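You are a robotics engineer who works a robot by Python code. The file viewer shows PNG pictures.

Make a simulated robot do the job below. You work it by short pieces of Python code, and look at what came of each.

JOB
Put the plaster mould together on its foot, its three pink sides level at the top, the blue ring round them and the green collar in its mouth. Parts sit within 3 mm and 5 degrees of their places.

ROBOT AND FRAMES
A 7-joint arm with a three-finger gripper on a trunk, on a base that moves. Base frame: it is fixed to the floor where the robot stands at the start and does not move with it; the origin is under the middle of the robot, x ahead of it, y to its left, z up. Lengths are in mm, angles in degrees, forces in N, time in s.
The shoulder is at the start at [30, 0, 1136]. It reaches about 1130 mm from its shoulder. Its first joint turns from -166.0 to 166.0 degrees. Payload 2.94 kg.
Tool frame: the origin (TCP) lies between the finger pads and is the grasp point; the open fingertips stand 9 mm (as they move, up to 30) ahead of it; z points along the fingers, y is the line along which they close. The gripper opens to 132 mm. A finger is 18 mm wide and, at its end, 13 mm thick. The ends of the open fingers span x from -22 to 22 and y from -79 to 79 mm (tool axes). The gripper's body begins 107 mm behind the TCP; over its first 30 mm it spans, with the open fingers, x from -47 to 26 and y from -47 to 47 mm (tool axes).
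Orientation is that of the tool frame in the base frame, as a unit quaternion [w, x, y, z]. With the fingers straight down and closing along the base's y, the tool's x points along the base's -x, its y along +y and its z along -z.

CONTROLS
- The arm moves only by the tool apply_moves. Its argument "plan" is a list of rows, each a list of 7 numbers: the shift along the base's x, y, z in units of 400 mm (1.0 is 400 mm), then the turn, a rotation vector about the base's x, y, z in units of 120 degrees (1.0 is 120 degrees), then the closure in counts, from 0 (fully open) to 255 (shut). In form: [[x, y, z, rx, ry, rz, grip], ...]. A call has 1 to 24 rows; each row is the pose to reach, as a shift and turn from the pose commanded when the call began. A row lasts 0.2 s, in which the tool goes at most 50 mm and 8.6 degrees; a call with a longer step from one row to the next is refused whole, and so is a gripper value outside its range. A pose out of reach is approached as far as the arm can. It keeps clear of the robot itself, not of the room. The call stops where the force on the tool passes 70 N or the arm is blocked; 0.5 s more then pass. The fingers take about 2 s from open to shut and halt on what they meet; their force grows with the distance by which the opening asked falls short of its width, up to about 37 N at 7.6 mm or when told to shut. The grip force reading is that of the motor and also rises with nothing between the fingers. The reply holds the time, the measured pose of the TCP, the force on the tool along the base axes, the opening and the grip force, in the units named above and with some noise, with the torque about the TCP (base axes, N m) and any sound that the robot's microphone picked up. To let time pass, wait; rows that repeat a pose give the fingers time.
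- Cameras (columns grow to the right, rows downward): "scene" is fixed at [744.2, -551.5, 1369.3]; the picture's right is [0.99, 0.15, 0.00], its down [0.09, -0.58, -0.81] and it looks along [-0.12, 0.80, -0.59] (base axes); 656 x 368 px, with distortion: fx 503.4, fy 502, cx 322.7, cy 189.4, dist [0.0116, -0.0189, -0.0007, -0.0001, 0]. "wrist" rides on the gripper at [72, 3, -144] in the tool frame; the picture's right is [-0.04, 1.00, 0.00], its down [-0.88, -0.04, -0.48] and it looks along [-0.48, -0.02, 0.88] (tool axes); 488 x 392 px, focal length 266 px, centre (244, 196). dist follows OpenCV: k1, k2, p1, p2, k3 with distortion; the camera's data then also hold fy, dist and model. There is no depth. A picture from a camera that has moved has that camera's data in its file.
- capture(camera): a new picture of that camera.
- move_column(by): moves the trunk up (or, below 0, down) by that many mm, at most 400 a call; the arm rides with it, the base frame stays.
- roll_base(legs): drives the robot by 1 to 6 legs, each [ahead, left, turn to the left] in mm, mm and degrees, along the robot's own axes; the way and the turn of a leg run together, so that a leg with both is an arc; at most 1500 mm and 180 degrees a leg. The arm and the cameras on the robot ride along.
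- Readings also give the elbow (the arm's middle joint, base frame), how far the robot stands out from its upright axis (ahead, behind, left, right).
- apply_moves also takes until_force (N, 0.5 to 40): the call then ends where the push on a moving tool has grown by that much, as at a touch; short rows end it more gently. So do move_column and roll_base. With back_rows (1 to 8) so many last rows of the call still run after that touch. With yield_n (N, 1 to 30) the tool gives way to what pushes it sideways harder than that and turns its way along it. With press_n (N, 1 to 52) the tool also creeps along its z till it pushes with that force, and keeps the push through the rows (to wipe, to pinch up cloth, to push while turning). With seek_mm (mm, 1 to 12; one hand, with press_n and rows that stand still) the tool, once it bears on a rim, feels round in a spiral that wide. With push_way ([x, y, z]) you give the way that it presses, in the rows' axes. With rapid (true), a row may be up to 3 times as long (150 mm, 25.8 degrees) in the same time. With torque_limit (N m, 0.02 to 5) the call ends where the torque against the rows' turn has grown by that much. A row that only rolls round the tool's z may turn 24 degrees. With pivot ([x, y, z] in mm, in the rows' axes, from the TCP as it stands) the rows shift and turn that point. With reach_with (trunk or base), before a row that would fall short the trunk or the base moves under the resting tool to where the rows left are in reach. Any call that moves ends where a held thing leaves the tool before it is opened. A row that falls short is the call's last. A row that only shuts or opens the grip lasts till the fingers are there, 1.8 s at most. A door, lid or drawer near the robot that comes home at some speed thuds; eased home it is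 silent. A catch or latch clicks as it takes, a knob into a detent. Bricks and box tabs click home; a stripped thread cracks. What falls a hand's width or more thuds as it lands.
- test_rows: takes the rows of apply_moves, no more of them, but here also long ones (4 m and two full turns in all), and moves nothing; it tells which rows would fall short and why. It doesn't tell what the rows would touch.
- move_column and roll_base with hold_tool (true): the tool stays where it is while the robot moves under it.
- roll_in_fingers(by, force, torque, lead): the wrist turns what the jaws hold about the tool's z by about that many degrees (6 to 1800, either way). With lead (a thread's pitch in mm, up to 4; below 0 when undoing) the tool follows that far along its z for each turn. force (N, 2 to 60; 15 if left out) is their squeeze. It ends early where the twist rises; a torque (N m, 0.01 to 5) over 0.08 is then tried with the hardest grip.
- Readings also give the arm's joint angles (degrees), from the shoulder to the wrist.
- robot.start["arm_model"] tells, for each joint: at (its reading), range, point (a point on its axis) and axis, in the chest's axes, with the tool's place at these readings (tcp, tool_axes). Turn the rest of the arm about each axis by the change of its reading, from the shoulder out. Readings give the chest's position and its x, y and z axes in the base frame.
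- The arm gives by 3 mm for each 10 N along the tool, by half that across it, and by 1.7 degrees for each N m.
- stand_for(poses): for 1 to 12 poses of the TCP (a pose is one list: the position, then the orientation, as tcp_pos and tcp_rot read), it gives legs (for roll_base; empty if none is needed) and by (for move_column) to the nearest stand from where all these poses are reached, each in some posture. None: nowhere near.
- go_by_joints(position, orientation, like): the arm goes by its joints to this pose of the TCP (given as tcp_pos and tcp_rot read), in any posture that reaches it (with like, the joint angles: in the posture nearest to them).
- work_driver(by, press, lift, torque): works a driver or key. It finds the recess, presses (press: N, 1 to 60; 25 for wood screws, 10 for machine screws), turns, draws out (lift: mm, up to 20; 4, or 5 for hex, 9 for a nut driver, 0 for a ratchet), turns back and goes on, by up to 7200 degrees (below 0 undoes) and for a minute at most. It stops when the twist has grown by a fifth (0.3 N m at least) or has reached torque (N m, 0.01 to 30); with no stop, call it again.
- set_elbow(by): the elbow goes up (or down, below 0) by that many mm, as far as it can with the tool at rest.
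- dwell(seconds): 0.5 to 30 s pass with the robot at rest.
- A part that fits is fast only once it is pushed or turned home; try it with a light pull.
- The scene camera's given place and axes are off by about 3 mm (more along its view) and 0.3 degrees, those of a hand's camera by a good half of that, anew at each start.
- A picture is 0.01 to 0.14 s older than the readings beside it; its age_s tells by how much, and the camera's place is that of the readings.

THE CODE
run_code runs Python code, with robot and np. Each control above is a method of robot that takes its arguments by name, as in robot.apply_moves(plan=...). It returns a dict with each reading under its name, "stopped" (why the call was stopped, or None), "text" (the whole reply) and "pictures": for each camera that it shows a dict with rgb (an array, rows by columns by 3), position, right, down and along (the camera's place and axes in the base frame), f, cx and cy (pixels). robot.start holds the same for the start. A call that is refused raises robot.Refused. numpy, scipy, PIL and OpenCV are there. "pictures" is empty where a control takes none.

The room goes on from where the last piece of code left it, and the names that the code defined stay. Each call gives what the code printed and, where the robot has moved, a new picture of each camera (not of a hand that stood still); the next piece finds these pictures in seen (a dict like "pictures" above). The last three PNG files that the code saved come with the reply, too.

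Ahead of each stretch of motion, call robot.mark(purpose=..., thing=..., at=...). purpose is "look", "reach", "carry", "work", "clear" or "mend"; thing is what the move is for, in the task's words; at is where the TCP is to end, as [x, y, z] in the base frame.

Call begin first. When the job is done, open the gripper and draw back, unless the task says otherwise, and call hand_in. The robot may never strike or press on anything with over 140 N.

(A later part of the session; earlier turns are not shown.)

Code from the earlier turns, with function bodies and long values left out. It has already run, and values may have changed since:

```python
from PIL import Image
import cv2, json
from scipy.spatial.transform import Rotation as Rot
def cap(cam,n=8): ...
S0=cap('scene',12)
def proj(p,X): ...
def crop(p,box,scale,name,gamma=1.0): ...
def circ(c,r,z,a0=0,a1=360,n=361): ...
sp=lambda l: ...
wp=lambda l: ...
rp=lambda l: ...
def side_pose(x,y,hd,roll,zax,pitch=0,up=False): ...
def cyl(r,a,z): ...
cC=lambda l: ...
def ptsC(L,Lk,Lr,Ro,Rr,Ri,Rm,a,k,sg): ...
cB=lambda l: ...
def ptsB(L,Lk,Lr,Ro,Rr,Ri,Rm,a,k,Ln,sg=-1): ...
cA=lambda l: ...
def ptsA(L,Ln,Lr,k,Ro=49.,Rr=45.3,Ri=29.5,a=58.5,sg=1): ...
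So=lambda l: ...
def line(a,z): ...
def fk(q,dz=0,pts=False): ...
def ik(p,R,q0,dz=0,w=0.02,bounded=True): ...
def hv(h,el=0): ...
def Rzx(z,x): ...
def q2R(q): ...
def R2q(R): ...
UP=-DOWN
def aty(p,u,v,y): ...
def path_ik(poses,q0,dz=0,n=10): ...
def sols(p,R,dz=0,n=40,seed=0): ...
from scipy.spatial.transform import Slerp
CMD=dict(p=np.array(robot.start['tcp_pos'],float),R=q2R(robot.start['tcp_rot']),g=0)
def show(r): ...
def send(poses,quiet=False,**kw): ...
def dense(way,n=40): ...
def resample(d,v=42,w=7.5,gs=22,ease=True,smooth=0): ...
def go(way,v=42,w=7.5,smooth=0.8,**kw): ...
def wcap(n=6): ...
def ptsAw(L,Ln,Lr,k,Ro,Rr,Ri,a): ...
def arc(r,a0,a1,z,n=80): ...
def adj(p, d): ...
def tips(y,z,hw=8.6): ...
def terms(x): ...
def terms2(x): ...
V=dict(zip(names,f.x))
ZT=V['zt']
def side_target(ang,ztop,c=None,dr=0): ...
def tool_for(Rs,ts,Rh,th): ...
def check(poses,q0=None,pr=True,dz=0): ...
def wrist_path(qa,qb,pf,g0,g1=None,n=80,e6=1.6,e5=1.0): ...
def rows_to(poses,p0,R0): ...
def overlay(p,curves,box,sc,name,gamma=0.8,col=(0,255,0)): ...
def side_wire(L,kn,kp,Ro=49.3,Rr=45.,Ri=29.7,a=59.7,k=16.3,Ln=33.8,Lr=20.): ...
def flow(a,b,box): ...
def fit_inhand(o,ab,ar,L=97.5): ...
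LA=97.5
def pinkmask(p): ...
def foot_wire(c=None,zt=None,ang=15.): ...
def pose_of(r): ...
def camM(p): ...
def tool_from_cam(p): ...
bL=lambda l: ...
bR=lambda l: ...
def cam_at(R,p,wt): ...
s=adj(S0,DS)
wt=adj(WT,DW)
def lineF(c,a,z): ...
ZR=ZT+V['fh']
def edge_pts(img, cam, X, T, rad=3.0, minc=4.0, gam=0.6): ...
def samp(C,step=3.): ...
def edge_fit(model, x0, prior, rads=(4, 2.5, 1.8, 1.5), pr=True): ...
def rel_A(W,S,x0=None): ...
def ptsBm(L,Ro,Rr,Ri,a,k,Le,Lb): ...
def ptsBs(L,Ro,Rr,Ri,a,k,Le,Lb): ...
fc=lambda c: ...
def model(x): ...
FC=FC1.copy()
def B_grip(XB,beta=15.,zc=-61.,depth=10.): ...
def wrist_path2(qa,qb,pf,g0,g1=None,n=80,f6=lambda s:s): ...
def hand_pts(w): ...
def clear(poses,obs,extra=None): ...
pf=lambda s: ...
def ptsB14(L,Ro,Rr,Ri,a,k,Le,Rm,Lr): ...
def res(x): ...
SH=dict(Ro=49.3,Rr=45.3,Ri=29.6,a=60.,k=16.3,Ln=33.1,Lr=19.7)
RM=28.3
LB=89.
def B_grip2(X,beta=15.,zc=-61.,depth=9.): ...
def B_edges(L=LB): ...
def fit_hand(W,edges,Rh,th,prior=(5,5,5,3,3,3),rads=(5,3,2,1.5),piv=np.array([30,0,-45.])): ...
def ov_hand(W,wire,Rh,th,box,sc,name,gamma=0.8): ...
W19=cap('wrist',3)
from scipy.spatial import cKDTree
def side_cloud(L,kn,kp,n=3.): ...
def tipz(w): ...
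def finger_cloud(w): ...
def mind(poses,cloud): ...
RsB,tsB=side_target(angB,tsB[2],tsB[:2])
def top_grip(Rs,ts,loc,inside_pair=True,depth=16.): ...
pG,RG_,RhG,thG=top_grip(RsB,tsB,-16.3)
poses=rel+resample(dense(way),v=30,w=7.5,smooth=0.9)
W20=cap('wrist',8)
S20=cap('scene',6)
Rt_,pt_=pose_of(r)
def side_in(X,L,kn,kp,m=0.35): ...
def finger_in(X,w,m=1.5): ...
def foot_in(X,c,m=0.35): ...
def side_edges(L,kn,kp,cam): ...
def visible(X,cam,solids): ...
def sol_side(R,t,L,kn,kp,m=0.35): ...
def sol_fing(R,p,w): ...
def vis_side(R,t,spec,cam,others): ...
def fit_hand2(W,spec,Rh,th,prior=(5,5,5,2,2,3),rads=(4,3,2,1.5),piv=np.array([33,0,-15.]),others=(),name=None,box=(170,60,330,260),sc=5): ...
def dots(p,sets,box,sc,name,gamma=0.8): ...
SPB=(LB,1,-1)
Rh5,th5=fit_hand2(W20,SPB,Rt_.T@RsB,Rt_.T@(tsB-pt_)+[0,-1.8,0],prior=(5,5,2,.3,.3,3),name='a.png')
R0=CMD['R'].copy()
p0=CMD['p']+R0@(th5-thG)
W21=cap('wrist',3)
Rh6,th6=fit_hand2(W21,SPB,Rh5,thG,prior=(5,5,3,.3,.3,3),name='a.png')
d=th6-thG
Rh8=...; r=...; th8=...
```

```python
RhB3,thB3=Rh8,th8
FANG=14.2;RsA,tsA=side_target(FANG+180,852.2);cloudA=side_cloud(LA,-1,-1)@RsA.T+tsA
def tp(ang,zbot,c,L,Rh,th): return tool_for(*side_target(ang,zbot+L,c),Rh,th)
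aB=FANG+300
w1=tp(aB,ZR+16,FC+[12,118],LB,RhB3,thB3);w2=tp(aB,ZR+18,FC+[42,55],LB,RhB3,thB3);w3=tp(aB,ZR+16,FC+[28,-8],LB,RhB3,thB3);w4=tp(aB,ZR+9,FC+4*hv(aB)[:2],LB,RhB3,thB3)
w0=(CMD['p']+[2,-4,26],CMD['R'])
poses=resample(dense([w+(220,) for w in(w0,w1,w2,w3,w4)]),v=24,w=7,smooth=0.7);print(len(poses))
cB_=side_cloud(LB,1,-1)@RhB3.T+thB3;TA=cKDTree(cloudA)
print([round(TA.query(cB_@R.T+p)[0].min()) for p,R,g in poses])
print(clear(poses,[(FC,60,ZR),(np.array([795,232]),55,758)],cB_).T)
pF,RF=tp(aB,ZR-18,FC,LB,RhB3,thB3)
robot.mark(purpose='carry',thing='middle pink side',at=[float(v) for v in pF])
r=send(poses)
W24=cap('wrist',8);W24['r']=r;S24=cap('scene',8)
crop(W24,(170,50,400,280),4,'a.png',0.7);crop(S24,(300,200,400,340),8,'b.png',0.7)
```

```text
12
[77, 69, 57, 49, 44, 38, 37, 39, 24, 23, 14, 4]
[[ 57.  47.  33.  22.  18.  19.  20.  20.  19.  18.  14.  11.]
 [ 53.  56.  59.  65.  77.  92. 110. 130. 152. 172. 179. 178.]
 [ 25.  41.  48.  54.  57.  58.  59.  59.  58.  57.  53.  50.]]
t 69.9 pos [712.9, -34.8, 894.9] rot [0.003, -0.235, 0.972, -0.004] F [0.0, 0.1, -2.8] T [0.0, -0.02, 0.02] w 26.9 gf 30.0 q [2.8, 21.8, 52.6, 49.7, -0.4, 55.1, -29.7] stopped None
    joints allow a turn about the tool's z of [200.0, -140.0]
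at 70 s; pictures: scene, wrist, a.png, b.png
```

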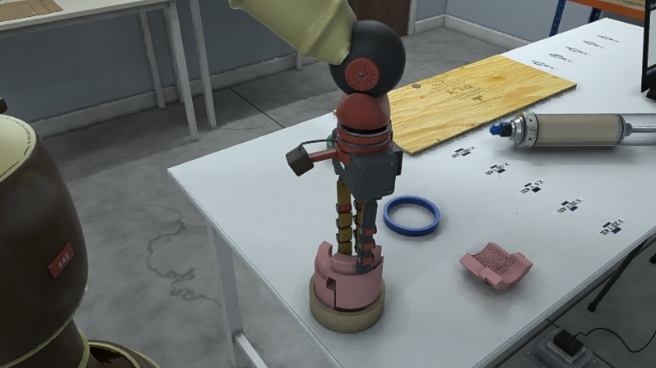

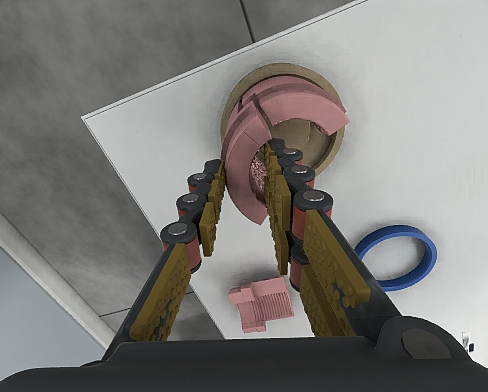

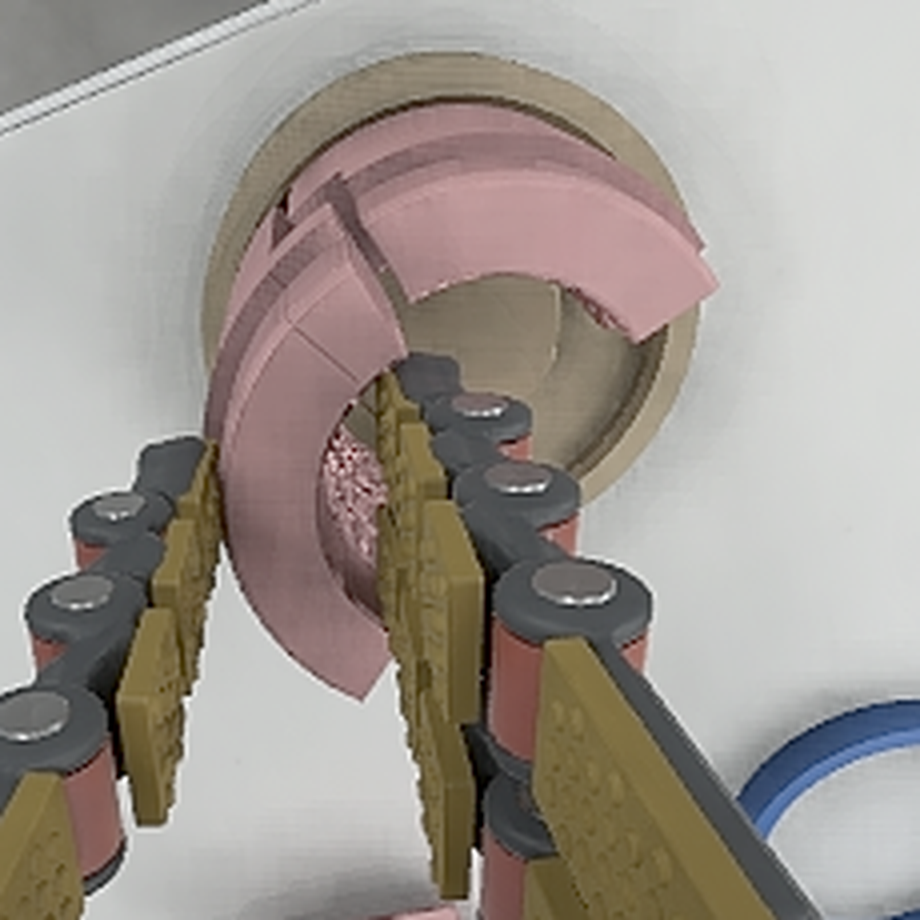

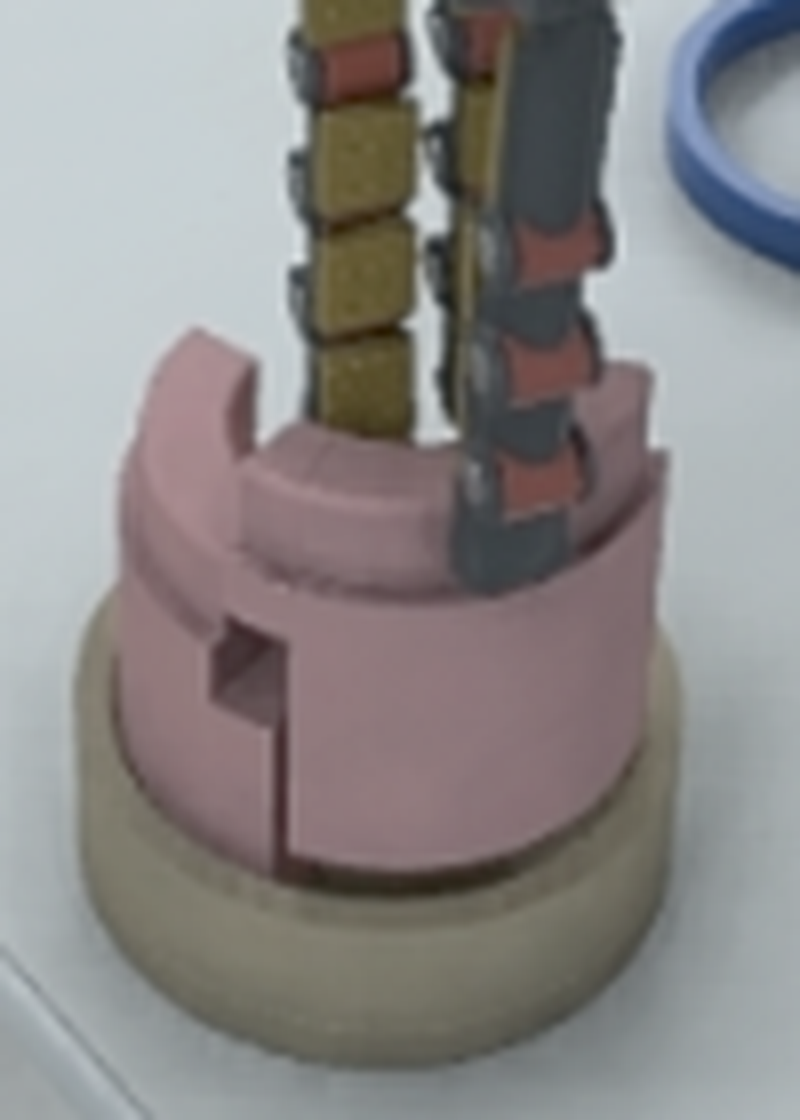

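```python
def foot_edges(c):
    S_=[samp(q,3.) for q in(circ(c,V['Ro'],ZR),circ(c,V['Ri'],ZR),circ(c,V['Ro'],ZT),circ(c,27.3,ZR-2))]
    return np.vstack([q[0] for q in S_]),np.vstack([q[1] for q in S_])
def joint_fit(W,S,placed,held,c,dtool=np.zeros(6),names=('a.png','b.png'),boxes=((190,50,380,240),(300,200,400,340)),extra_solids=None):
    # placed: list of [spec,ang,ztop,xy]; held: (spec,Rh,th) or None
    R0_,p0_=pose_of(W['r']);w=W['r']['width'];n=len(placed)
    def state(x):
        R=Rot.from_rotvec(np.radians(x[3:6])).as_matrix()@R0_;p=p0_+x[:3];o=[]
        for i,(spec,ang,zt,xy) in enumerate(placed):
            y=x[8+4*i:12+4*i];o.append((spec,)+side_target(ang+y[0],zt+y[1],np.array(xy)+y[2:4]))
        if held:
            y=x[8+4*n:];spec,Rh,th=held;piv=np.array([33,0,-8.]);Rq=Rot.from_rotvec(np.radians(y[3:6])).as_matrix()@Rh;tq=Rh@piv+th+y[:3]-Rq@piv
            o.append((spec,R@Rq,R@tq+p))
        return R,p,np.array(c)+x[6:8],o
    x=np.concatenate([dtool,np.zeros(2+4*n+(6 if held else 0))]);prior=[6,6,6,.25,.25,.25,3,3]+[3,2,2,2]*n+([.7,.7,.7,.6,.6,1] if held else [])
    for it in range(2):
        R,p,cc,o=state(x);cams=[cam_at(R,p,wt),s];sets=[]
        base=[sol_fing(R,p,w),lambda Q:foot_in(Q,cc)]+(extra_solids or [])
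        for ci,cam in enumerate(cams):
            for j,(spec,Rs,ts) in enumerate(o):
                sets.append((ci,j)+vis_side(Rs,ts,spec,cam,base+[sol_side(q[1],q[2],*q[0],m=-0.6) for k_,q in enumerate(o) if k_!=j]))
            X,T=foot_edges(cc);ok=visible(X,np.array(cam['position']),base+[sol_side(q[1],q[2],*q[0],m=-0.8) for q in o]);sets.append((ci,-1,X[ok]-[cc[0],cc[1],0],T[ok]))
        sets=[q for q in sets if len(q[2])>2]
        def model(x):
            R,p,cc,o=state(x);cams=[cam_at(R,p,wt),s];ims=[W['f32'],S['f32']]
            return [(ims[ci],cams[ci],X+[cc[0],cc[1],0],T) if j<0 else(ims[ci],cams[ci],X@o[j][1].T+o[j][2],T@o[j][1].T) for ci,j,X,T in sets]
        x=edge_fit(model,x,prior,(4,3,2,1.5) if it==0 else(2,1.3),pr=(it==1))
    R,p,cc,o=state(x);M=model(x)
    for ci,(im,nm,bx,sc) in enumerate(zip((W,S),names,boxes,(5,8))):
        dots([cam_at(R,p,wt),s][ci]|{'rgb':im['rgb']},[m[2] for m,q in zip(M,sets) if q[0]==ci],bx,sc,nm,0.7)
    print('foot',cc)
    for spec,Rs,ts in o:
        b=ts-Rs[:,2]*spec[0];print('L',spec[0],'ang %.2f'%(np.degrees(np.arctan2(Rs[1,0],Rs[0,0]))%360),'top-foot',ts-[cc[0],cc[1],ZR],'bottom-foot',b-[cc[0],cc[1],ZR])
    return x,(R,p,cc,o)
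SPA=(LA,-1,-1)
x24,st24=joint_fit(W24,S24,[[SPA,194.,852.2,FC]],(SPB,RhB3,thB3),FC)
```

```text
fit [ 1.23  2.16 -1.72 -0.28  0.12 -0.1   0.11 -0.91  0.51  1.68 -0.74 -1.37  0.21 -0.05 -0.23 -0.01 -0.16  0.28] med res 0.17 n 1172
foot [696.69  -2.96]
L 97.5 ang 194.51 top-foot [-0.85 -0.45 72.23] bottom-foot [ -0.85  -0.45 -25.27]
L 89.0 ang 313.63 top-foot [ 2.63 -1.78 96.48] bottom-foot [ 2.83 -2.72  7.49]
at 70 s; pictures: a.png, b.png
```

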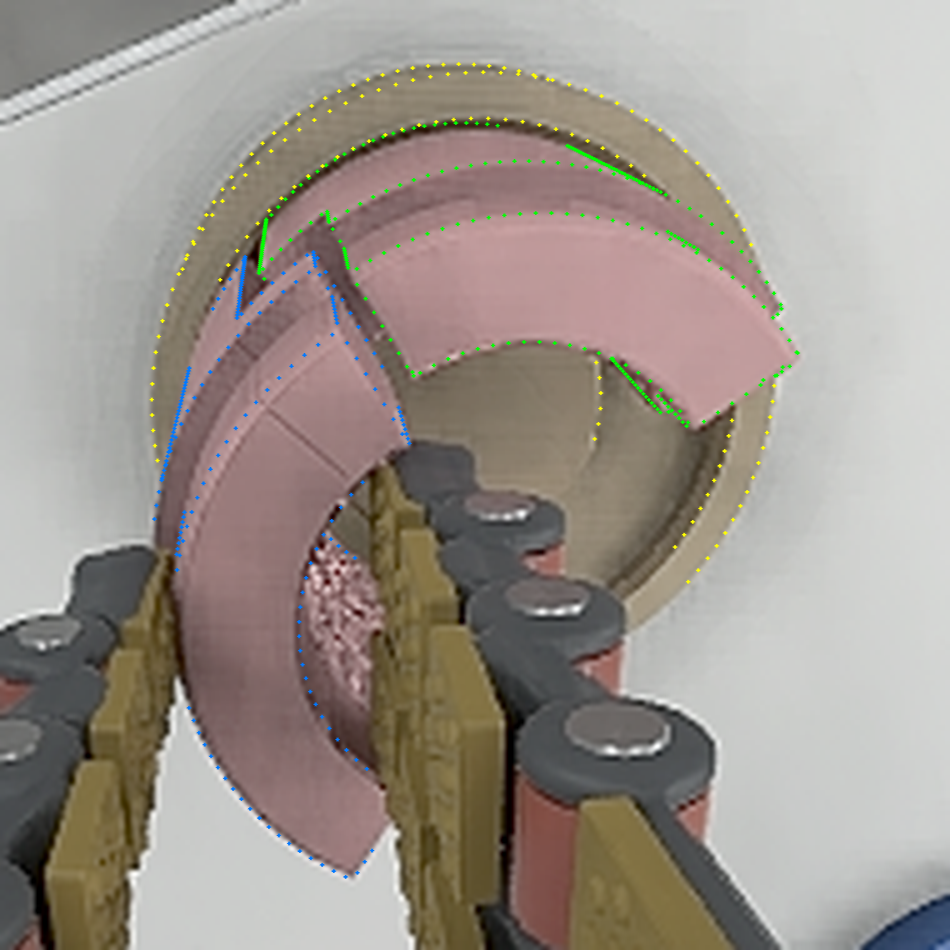

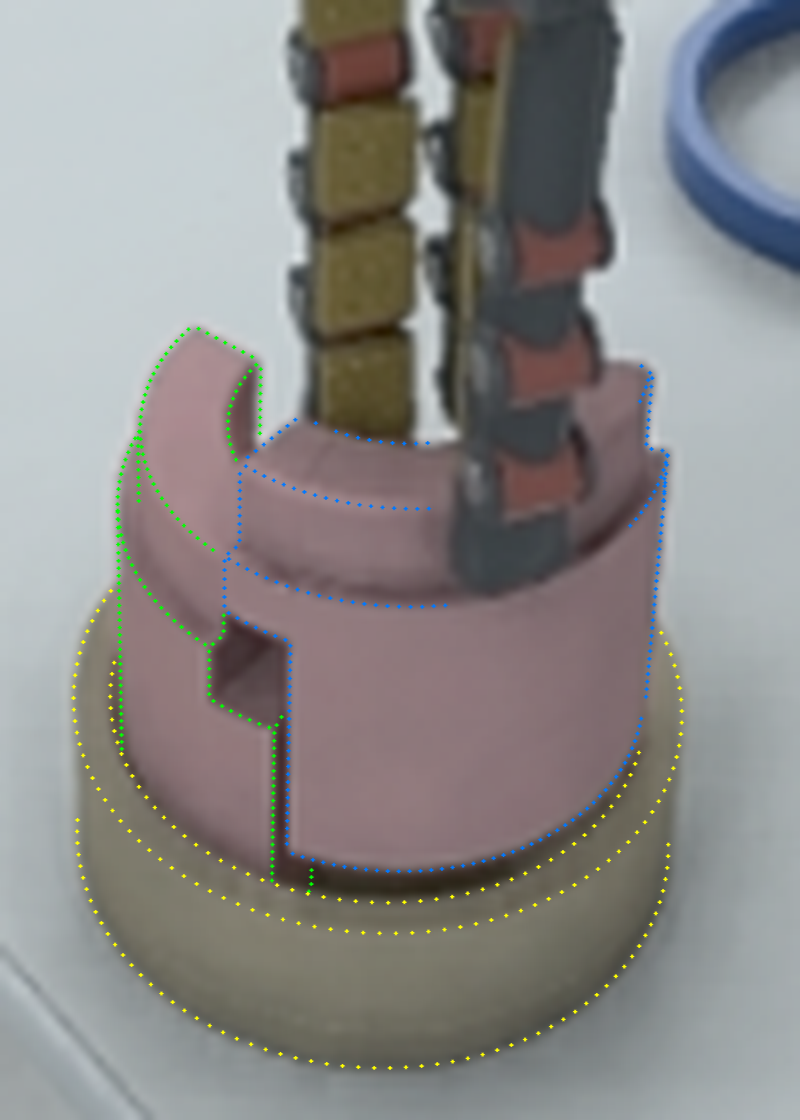

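```python
def corrected(Rs,ts,Rd,td):
    D=Rd@Rs.T;return D@(CMD['p']-ts)+td,D@CMD['R']
R,p,cc,o=st24;FC=cc.copy()
ptool=p
Rd,td=side_target(314.5,o[1][2][2],cc+[0.1,-0.8])
D=Rd@o[1][1].T;dp=(D@(ptool-o[1][2])+td)-ptool;p0=CMD['p']+dp;R0=D@CMD['R'];print(dp,np.degrees(Rot.from_matrix(D).as_rotvec()))
r=send([(p0+[0,0,-z],R0,220) for z in(2,5,8,10.5)],until_force=4)
W25=cap('wrist',6);W25['r']=r;S25=cap('scene',6)
PL=[[SPA,194.5,o[0][2][2],o[0][2][:2]]]
x25,st25=joint_fit(W25,S25,PL,(SPB,RhB3,thB3),FC,x24[:6])
```

```text
[-2.08  1.05 -0.33] [0.61 0.13 0.87]
t 71.3 pos [711.6, -32.7, 883.8] rot [0.003, -0.244, 0.97, 0.005] F [0.4, -0.5, -1.7] T [0.0, -0.01, 0.0] w 26.9 gf 29.8 q [3.0, 22.4, 52.9, 49.8, 0.7, 54.5, -31.6] stopped None
    joints allow a turn about the tool's z of [200.0, -140.0]
fit [ 0.4   1.66 -0.57 -0.16  0.19 -0.16  0.05 -0.01  0.09 -0.11 -0.    0.06  0.37 -0.03 -0.6  -0.05 -0.56  0.05] med res 0.2 n 1121
foot [696.74  -2.97]
L 97.5 ang 194.59 top-foot [-0.9  -0.38 72.12] bottom-foot [ -0.9   -0.38 -25.38]
L 89.0 ang 314.86 top-foot [-0.4  -0.32 87.49] bottom-foot [-0.19  0.81 -1.5 ]
at 71 s; pictures: scene, wrist, a.png, b.png
```

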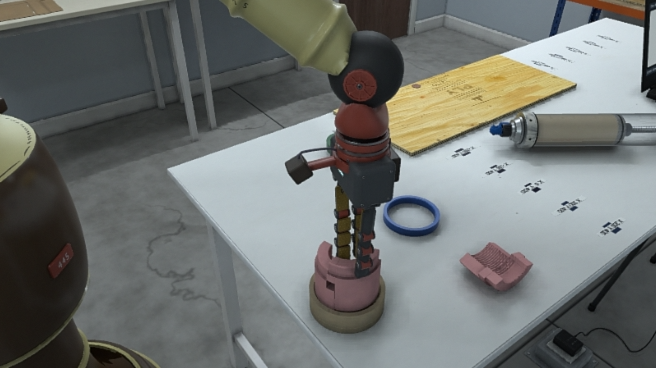

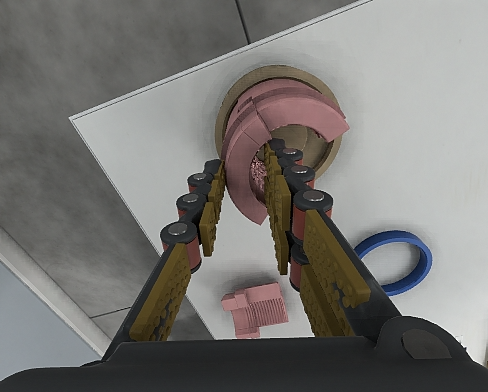

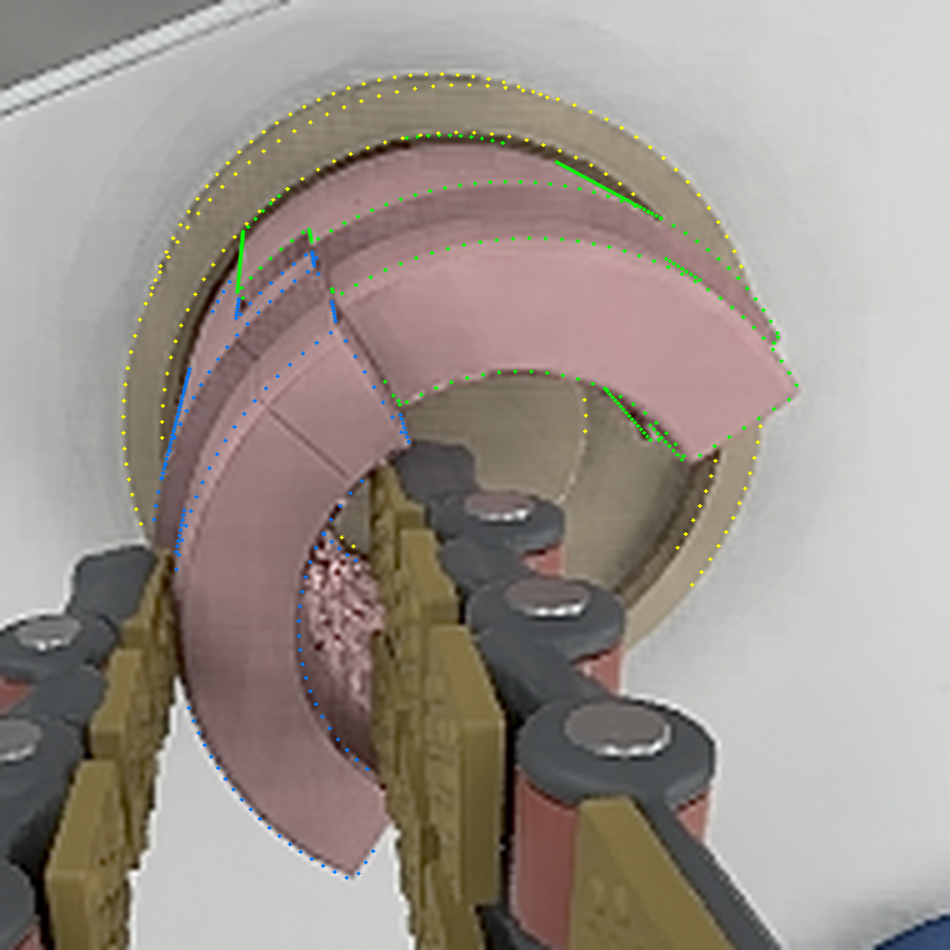

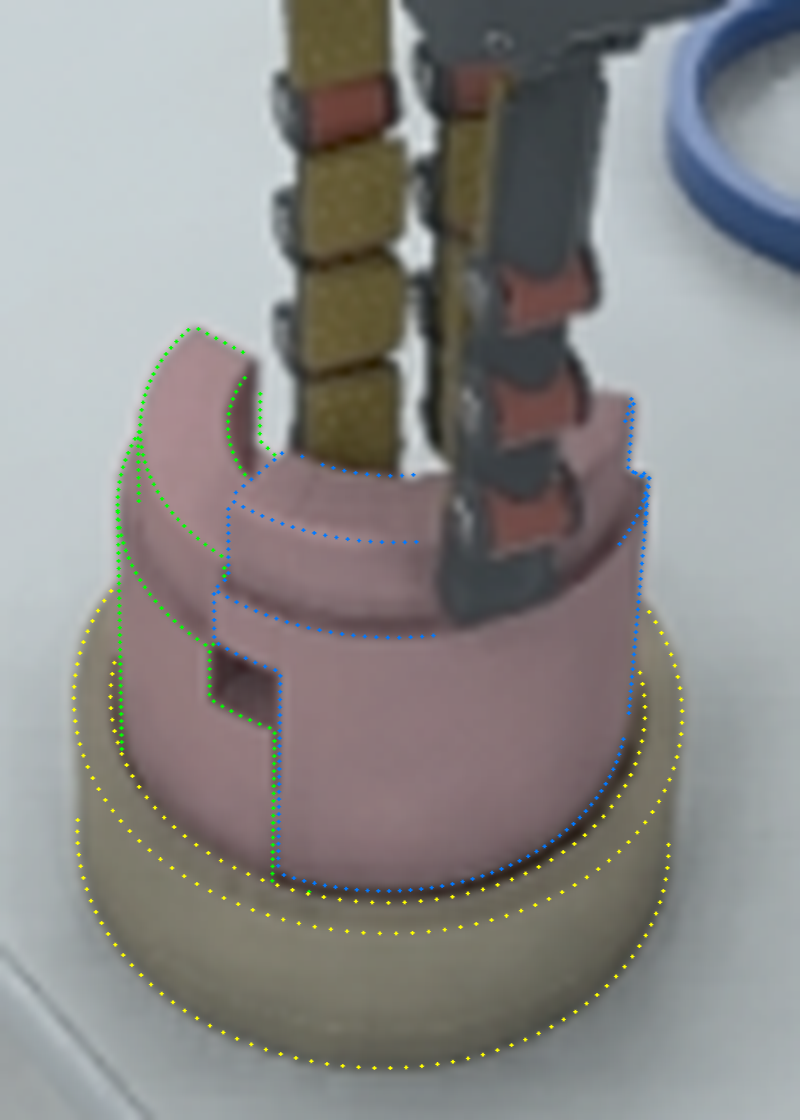

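```python
p0=CMD['p']+[0.3,-1.7,0];R0=CMD['R'].copy()
r=send([(p0+[0,0,-z],R0,220) for z in(0.5,3,6,9,12,14,16,18,20,22)],until_force=4)
W26=cap('wrist',6);W26['r']=r;S26=cap('scene',6)
x26,st26=joint_fit(W26,S26,PL,(SPB,RhB3,thB3),FC,x25[:6])
```

```text
t 73.6 pos [711.9, -35.4, 868.8] rot [0.002, -0.243, 0.97, 0.006] F [0.0, 1.9, -1.5] T [0.09, 0.12, -0.04] w 26.9 gf 30.1 q [3.3, 23.3, 54.4, 47.9, 1.0, 54.1, -32.1] stopped stopped in row 9: the force on the tool changed by as much as was asked; the commanded pose now lies on the row's line, as far along as the tool got
    joints allow a turn about the tool's z of [200.0, -140.0]
    stopped in row 9 the force on the tool changed by as much as was asked; the commanded pose now lies on the row's line, as far along as the tool got
fit [ 0.97  1.93 -0.12 -0.38  0.19 -0.12  0.22 -1.03  0.19  0.24  0.21 -0.78  0.2  -0.12 -0.07 -0.04 -0.5   0.28] med res 0.2 n 1094
foot [696.91  -3.99]
L 97.5 ang 194.69 top-foot [-0.87 -0.2  72.47] bottom-foot [ -0.87  -0.2  -25.03]
L 89.0 ang 314.56 top-foot [ 0.58 -1.65 72.38] bottom-foot [  0.5   -0.78 -16.61]
at 74 s; pictures: scene, wrist, a.png, b.png
```

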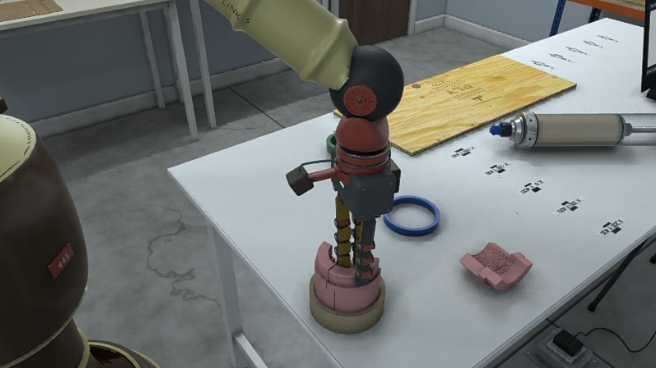

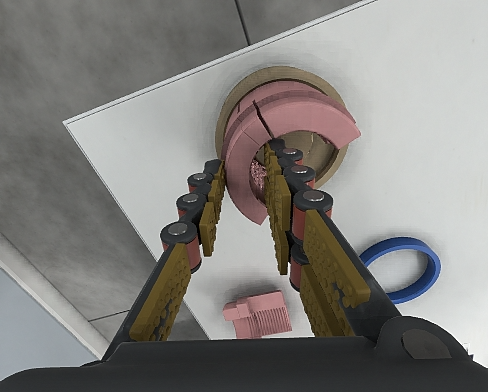

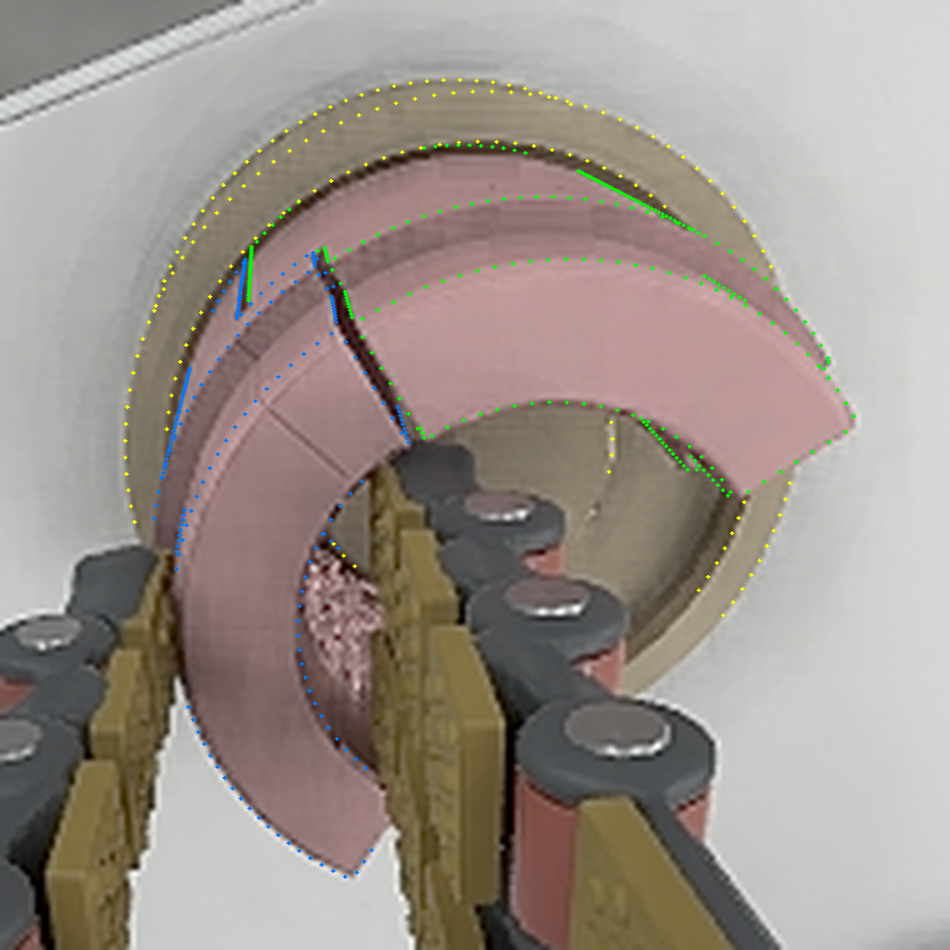

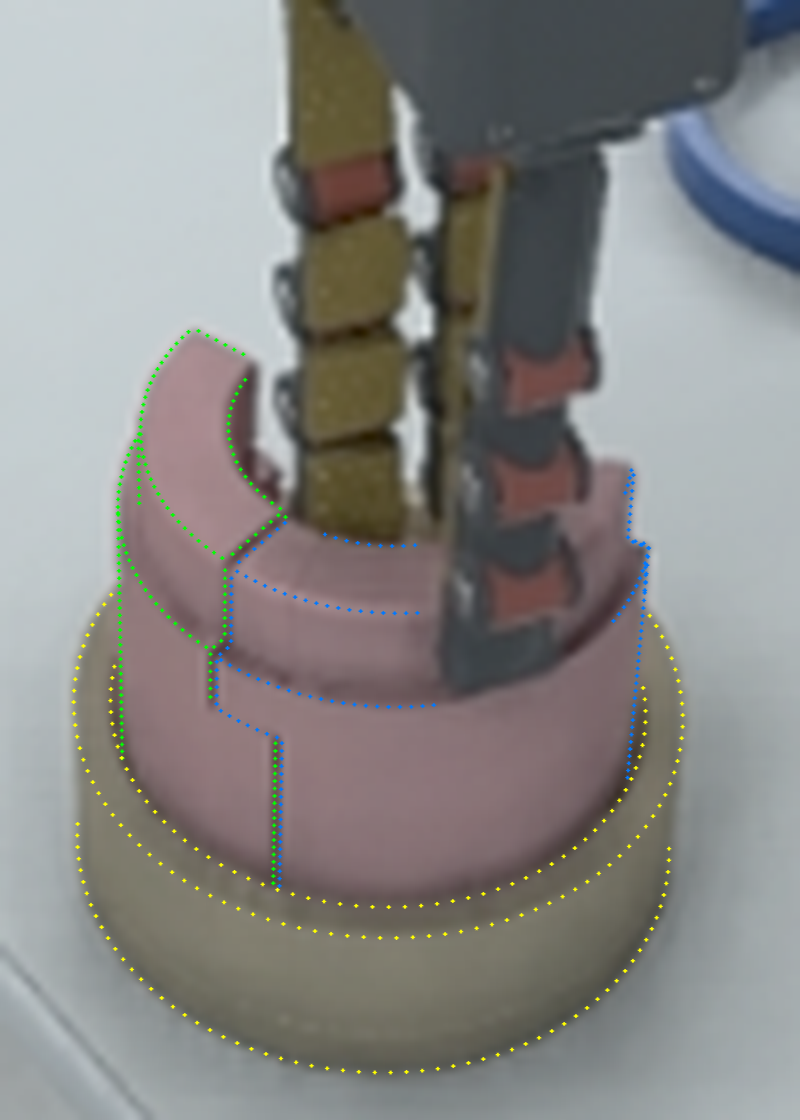

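```python
LC=80.;SPC=(LC,1,1)
R26,p26,FC,o26=st26
views=[(S0,s,[]),(W26,cam_at(R26,p26,wt),[sol_fing(R26,p26,27)]),(W19,cam_at(*pose_of(W19['r']),wt),[])]
def fit_lying(views,x0,spec,prior,piv=False):
    x=np.array(x0,float)
    for it in range(2):
        R,t=side_pose(*x[:4],x[4]);E=[vis_side(R,t,spec,cam,oth) for im,cam,oth in views]
        def model(x):
            R,t=side_pose(*x[:4],x[4]);return [(im['f32'],cam,X@R.T+t,T@R.T) for (im,cam,oth),(X,T) in zip(views,E)]
        x=edge_fit(model,x,prior,(4,3,2,1.5) if it==0 else(2,1.3))
    return x,model(x)
XC2,M=fit_lying(views[:2],[959,67,-50.5,0,ZT+49.3],SPC,[9,9,5,5,2])
dots(s,[M[0][2]],(452,235,542,300),10,'a.png');dots(M[1][1]|{'rgb':W26['rgb']},[M[1][2]],(212,282,302,347),10,'b.png')
def wall_grip(X,beta=10.,zc=-34.,tip=41.,edge=76.3):
    R,t=side_pose(*X[:4],X[4]);b=np.radians(beta);m=(tip+edge)/2;h=np.radians((edge-tip)/2)
    er=hv(-m);et=np.cross(UP,er);zt=np.cos(b)*et-np.sin(b)*UP;Rl=Rzx(zt,UP)
    rin=29.0*np.cos(h);rc=(49.3+rin)/2;ttip=29.0*np.sin(h)
    d=(ttip-9*np.sin(b))/np.cos(b)      # tip ahead of the tangent line, on the finger's centre line
    pl=er*rc+[0,0,zc]-(29.5-d)*zt
    return R@pl+t,R@Rl,Rl.T,-Rl.T@pl,49.3-rin
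for tip in(41,44):
    pC,RC,RhC,thC,wC=wall_grip(XC2,tip=tip);print(pC,RC[:,2],RC[:,1],wC)
    for w in(wC,wC+10): print('  width',round(w,1),'outer tips over table',(np.array([[x,w/2+y,29.5] for x in(-22,22) for y in(0,13)])@RC.T+pC)[:,2]-(XC2[4]-49.3))
    print('  ',[q.round(0) for q in sols(pC,RC,n=8)],np.linalg.norm(pC-268*RC[:,2]-[30,0,1136]))
```

```text
fit [960.37  65.79 -49.63   0.51 791.95] med res 0.19 n 573
fit [960.39  65.65 -49.62   0.4  792.12] med res 0.16 n 592
[907.19  59.99 790.43] [ 0.28  0.47 -0.84] [-0.65 -0.55 -0.53] 21.665133316248703
  width 21.7 outer tips over table [20.46 13.62 13.96  7.12]
  width 31.7 outer tips over table [17.83 10.99 11.33  4.49]
   [array([   5.,   64.,   35.,   17.,   37.,   54., -158.]), array([   5.,   64.,   35.,   17., -143.,  -54.,   22.])] 813.2785328512258
[906.9   59.58 792.16] [ 0.27  0.45 -0.85] [-0.66 -0.56 -0.5 ] 21.44443321578628
  width 21.4 outer tips over table [22.15 15.6  15.55  9.  ]
  width 31.4 outer tips over table [19.63 13.08 13.03  6.48]
   [array([   4.,   64.,   35.,   15.,   35.,   56., -155.]), array([   4.,   64.,   35.,   15., -145.,  -56.,   25.])] 816.4053506857275
at 74 s; pictures: a.png, b.png
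```

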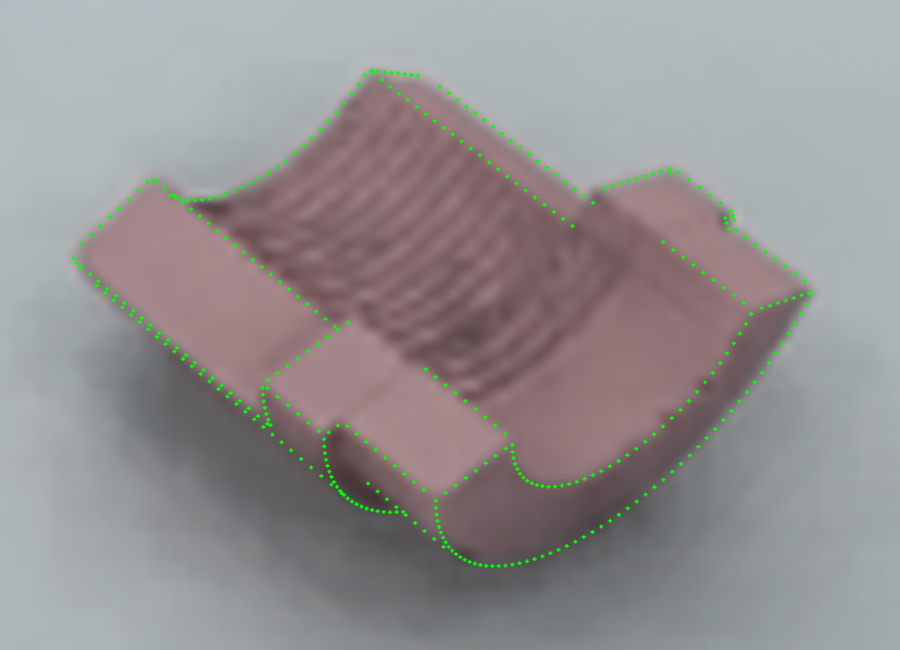

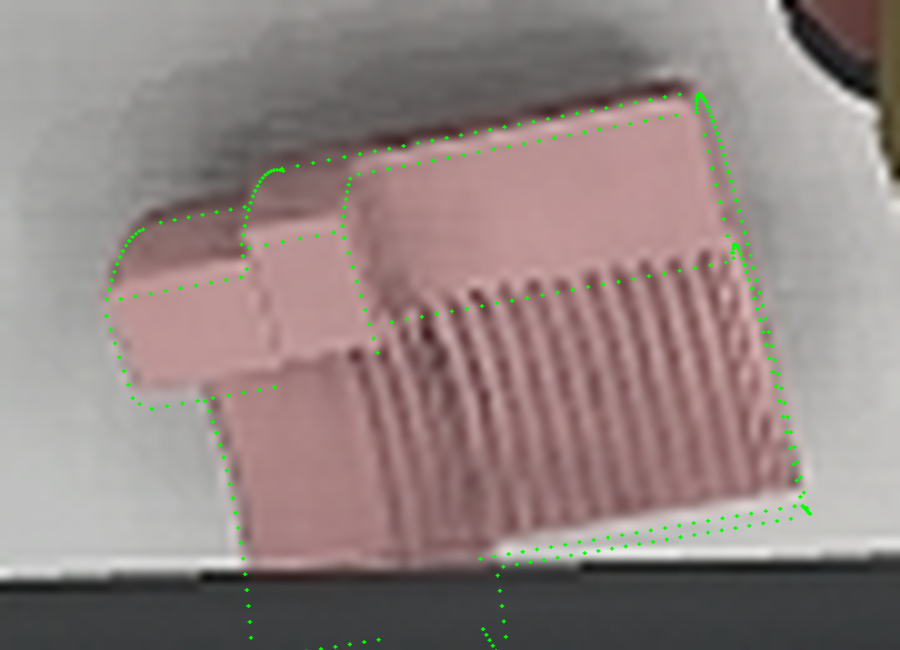

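```python
pC,RC,RhC,thC,wC=wall_grip(XC2,tip=41.)
p0=CMD['p'].copy();R0=CMD['R'].copy()
robot.mark(purpose='clear',thing='middle pink side',at=[float(v) for v in p0+[0,0,30]])
save=dict(CMD);CMD['g']=178
pre=pC-42*RC[:,2];sl=Slerp([0,1],Rot.from_matrix([R0,RC]))
way=[(p0+[0,0,34],R0,178),(p0+[40,10,52],sl([0.2]).as_matrix()[0],180),(pre+[-15,-15,35],sl([0.88]).as_matrix()[0],186),(pre,RC,188)]
poses=resample(dense(way),v=26,w=7.8,smooth=0.6);CMD.update(save);print(len(poses))
cloudM=np.vstack([side_cloud(*q[0])@q[1].T+q[2] for q in o26]);Rc_,tc_=side_pose(*XC2[:4],XC2[4])
print(mind(poses,cloudM),mind(poses,side_cloud(*SPC)@Rc_.T+tc_))
qs=check(poses,pr=False);print(np.round(qs[::4]+qs[-1:]))
t_=robot.test_rows(plan=rows_to(poses[:23]+[(pC,RC,188)],CMD['p'],CMD['R']))['text'];print(t_)
if t_.startswith('every'):
    r=send([(p0,R0,178)])
    robot.mark(purpose='reach',thing='short pink side',at=[float(v) for v in pC])
    r=send(poses)
    W27=cap('wrist',8);W27['r']=r;S27=cap('scene',8)
    Rt_,pt_=pose_of(r)
    Rh,th=fit_hand2(W27,SPC,Rt_.T@Rc_,Rt_.T@(tc_-pt_),prior=(6,6,6,2,2,2),rads=(6,4,2.5,1.5),piv=np.array([30,0,-35.]),name='a.png',box=(140,50,330,240))
    crop(S27,(295,225,400,340),8,'b.png',0.7)
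    print('world',Rt_@th+pt_,(Rt_@Rh).round(3),Rc_.round(3))
```

```text
17
[ 2. 18. 26. 30. 30. 24. 18. 24. 32. 43. 56. 67. 76. 84. 89. 93. 85.] [205. 211. 205. 198. 187. 171. 155. 139. 125. 112. 100.  90.  79.  69.  54.  31.  20.]
[[   3.   24.   53.   47.    1.   56.  -32.]
 [   3.   23.   53.   45.    4.   52.  -56.]
 [   4.   28.   54.   39.   15.   46.  -91.]
 [   6.   39.   52.   28.   28.   48. -129.]
 [   6.   57.   43.   15.   37.   56. -158.]
 [   6.   57.   43.   15.   37.   56. -158.]]
every row is in reach
t 74.6 pos [711.1, -36.0, 869.2] rot [0.005, -0.243, 0.97, 0.002] F [0.8, 0.2, 0.6] T [-0.03, -0.03, 0.0] w 40.1 gf 0.1 q [3.2, 22.9, 54.7, 48.2, 0.6, 53.5, -31.6] stopped None
    mean force [-0.09, 0.67, 0.07]
    joints allow a turn about the tool's z of [200.0, -140.0]
t 79.4 pos [894.7, 41.6, 825.9] rot [-0.285, 0.879, -0.38, 0.037] F [0.6, 0.3, 1.1] T [0.03, -0.03, 0.01] w 35.1 gf 0.1 q [6.2, 53.8, 43.8, 17.9, 37.7, 55.2, -159.0] stopped None
    joints allow a turn about the tool's z of [340.0, -10.0]
fit [ 0.52  2.04  0.1   0.06  0.76 -0.03] med res 0.18 n 302
fit [ 0.    0.    0.01  0.    0.02 -0.  ] med res 0.18 n 302
world [959.03  64.32 791.28] [[ 0.01  0.77  0.64]
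 [-0.    0.64 -0.77]
 [-1.    0.01  0.01]] [[ 0.01  0.76  0.65]
 [ 0.01  0.65 -0.76]
 [-1.    0.01  0.  ]]
at 79 s; pictures: scene, wrist, a.png, b.png
```

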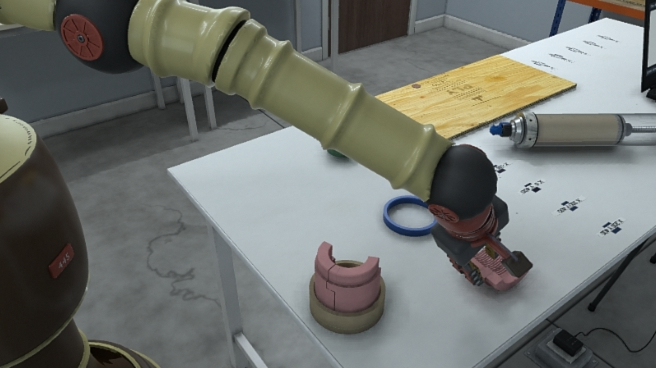

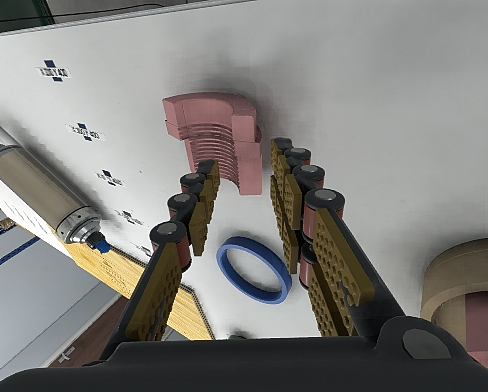

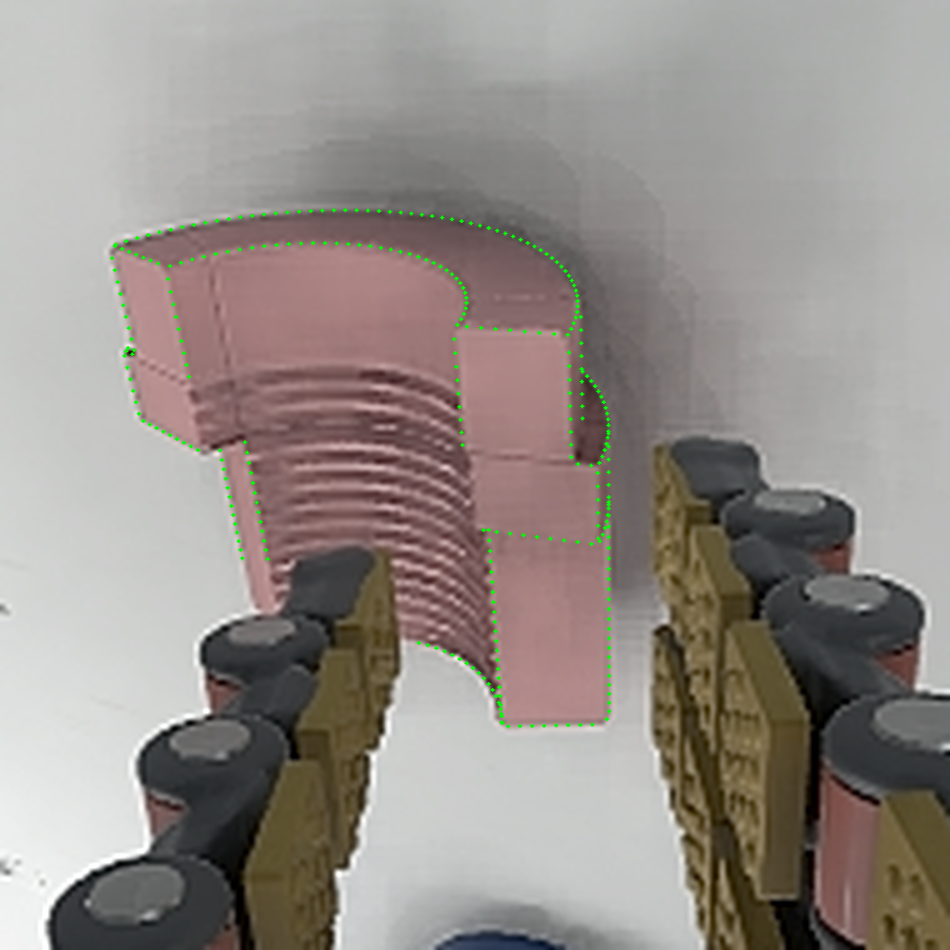

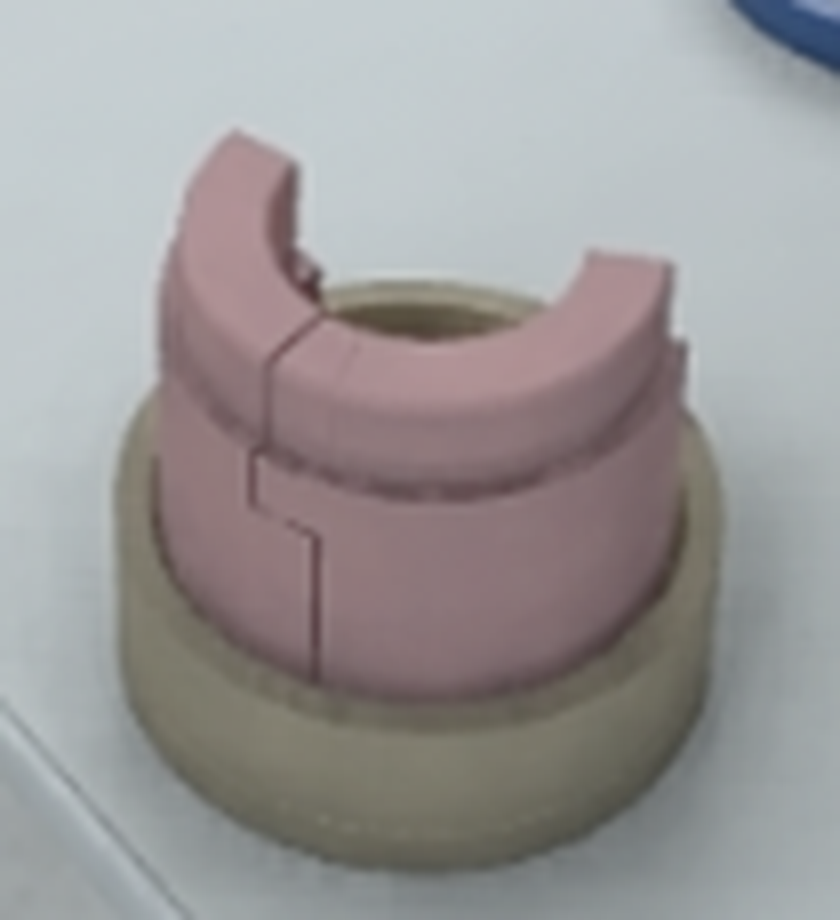

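```python
def to_inhand(Rh,th,Rd,td):
    # tool move (in tool axes) that brings the piece from (Rh,th) to (Rd,td) in the hand
    Rm=Rh@Rd.T;return CMD['p']+CMD['R']@(th-Rm@td),CMD['R']@Rm
p1,R1=to_inhand(Rh,th,RhC,thC);print(p1-CMD['p'],np.degrees(Rot.from_matrix(R1@CMD['R'].T).as_rotvec()))
R1=Slerp([0,1],Rot.from_matrix([CMD['R'],R1]))([0.6]).as_matrix()[0]
r=send([(p1-d*R1[:,2],R1,192) for d in(34,22,12,6,2,0)],until_force=4)
W28=cap('wrist',5);W28['r']=r
pivC=np.array([22,-33,-34.])
Rh,th=fit_hand2(W28,SPC,RhC,thC,prior=(4,4,4,1,1,1),piv=pivC,name='a.png',box=(140,50,330,260))
print('grip point err',(Rh@pivC+th)-(RhC@pivC+thC),'rot',np.degrees(Rot.from_matrix(Rh@RhC.T).as_rotvec()))
```

```text
[ 11.12  17.19 -36.81] [-0.8  -0.49 -0.46]
t 81.9 pos [906.5, 57.2, 788.5] rot [-0.281, 0.88, -0.38, 0.04] F [0.5, -0.6, -1.0] T [0.02, -0.03, 0.0] w 32.3 gf 0.1 q [4.8, 60.7, 39.0, 16.9, 37.6, 53.3, -158.6] stopped None
    joints allow a turn about the tool's z of [330.0, -10.0]
fit [-0.75 -0.91 -1.52  0.18  0.36  0.38] med res 0.22 n 287
fit [-0.   -0.   -0.03 -0.01  0.01  0.  ] med res 0.22 n 287
grip point err [-0.75 -0.91 -1.54] rot [0.16 0.38 0.38]
at 82 s; pictures: scene, wrist, a.png
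```

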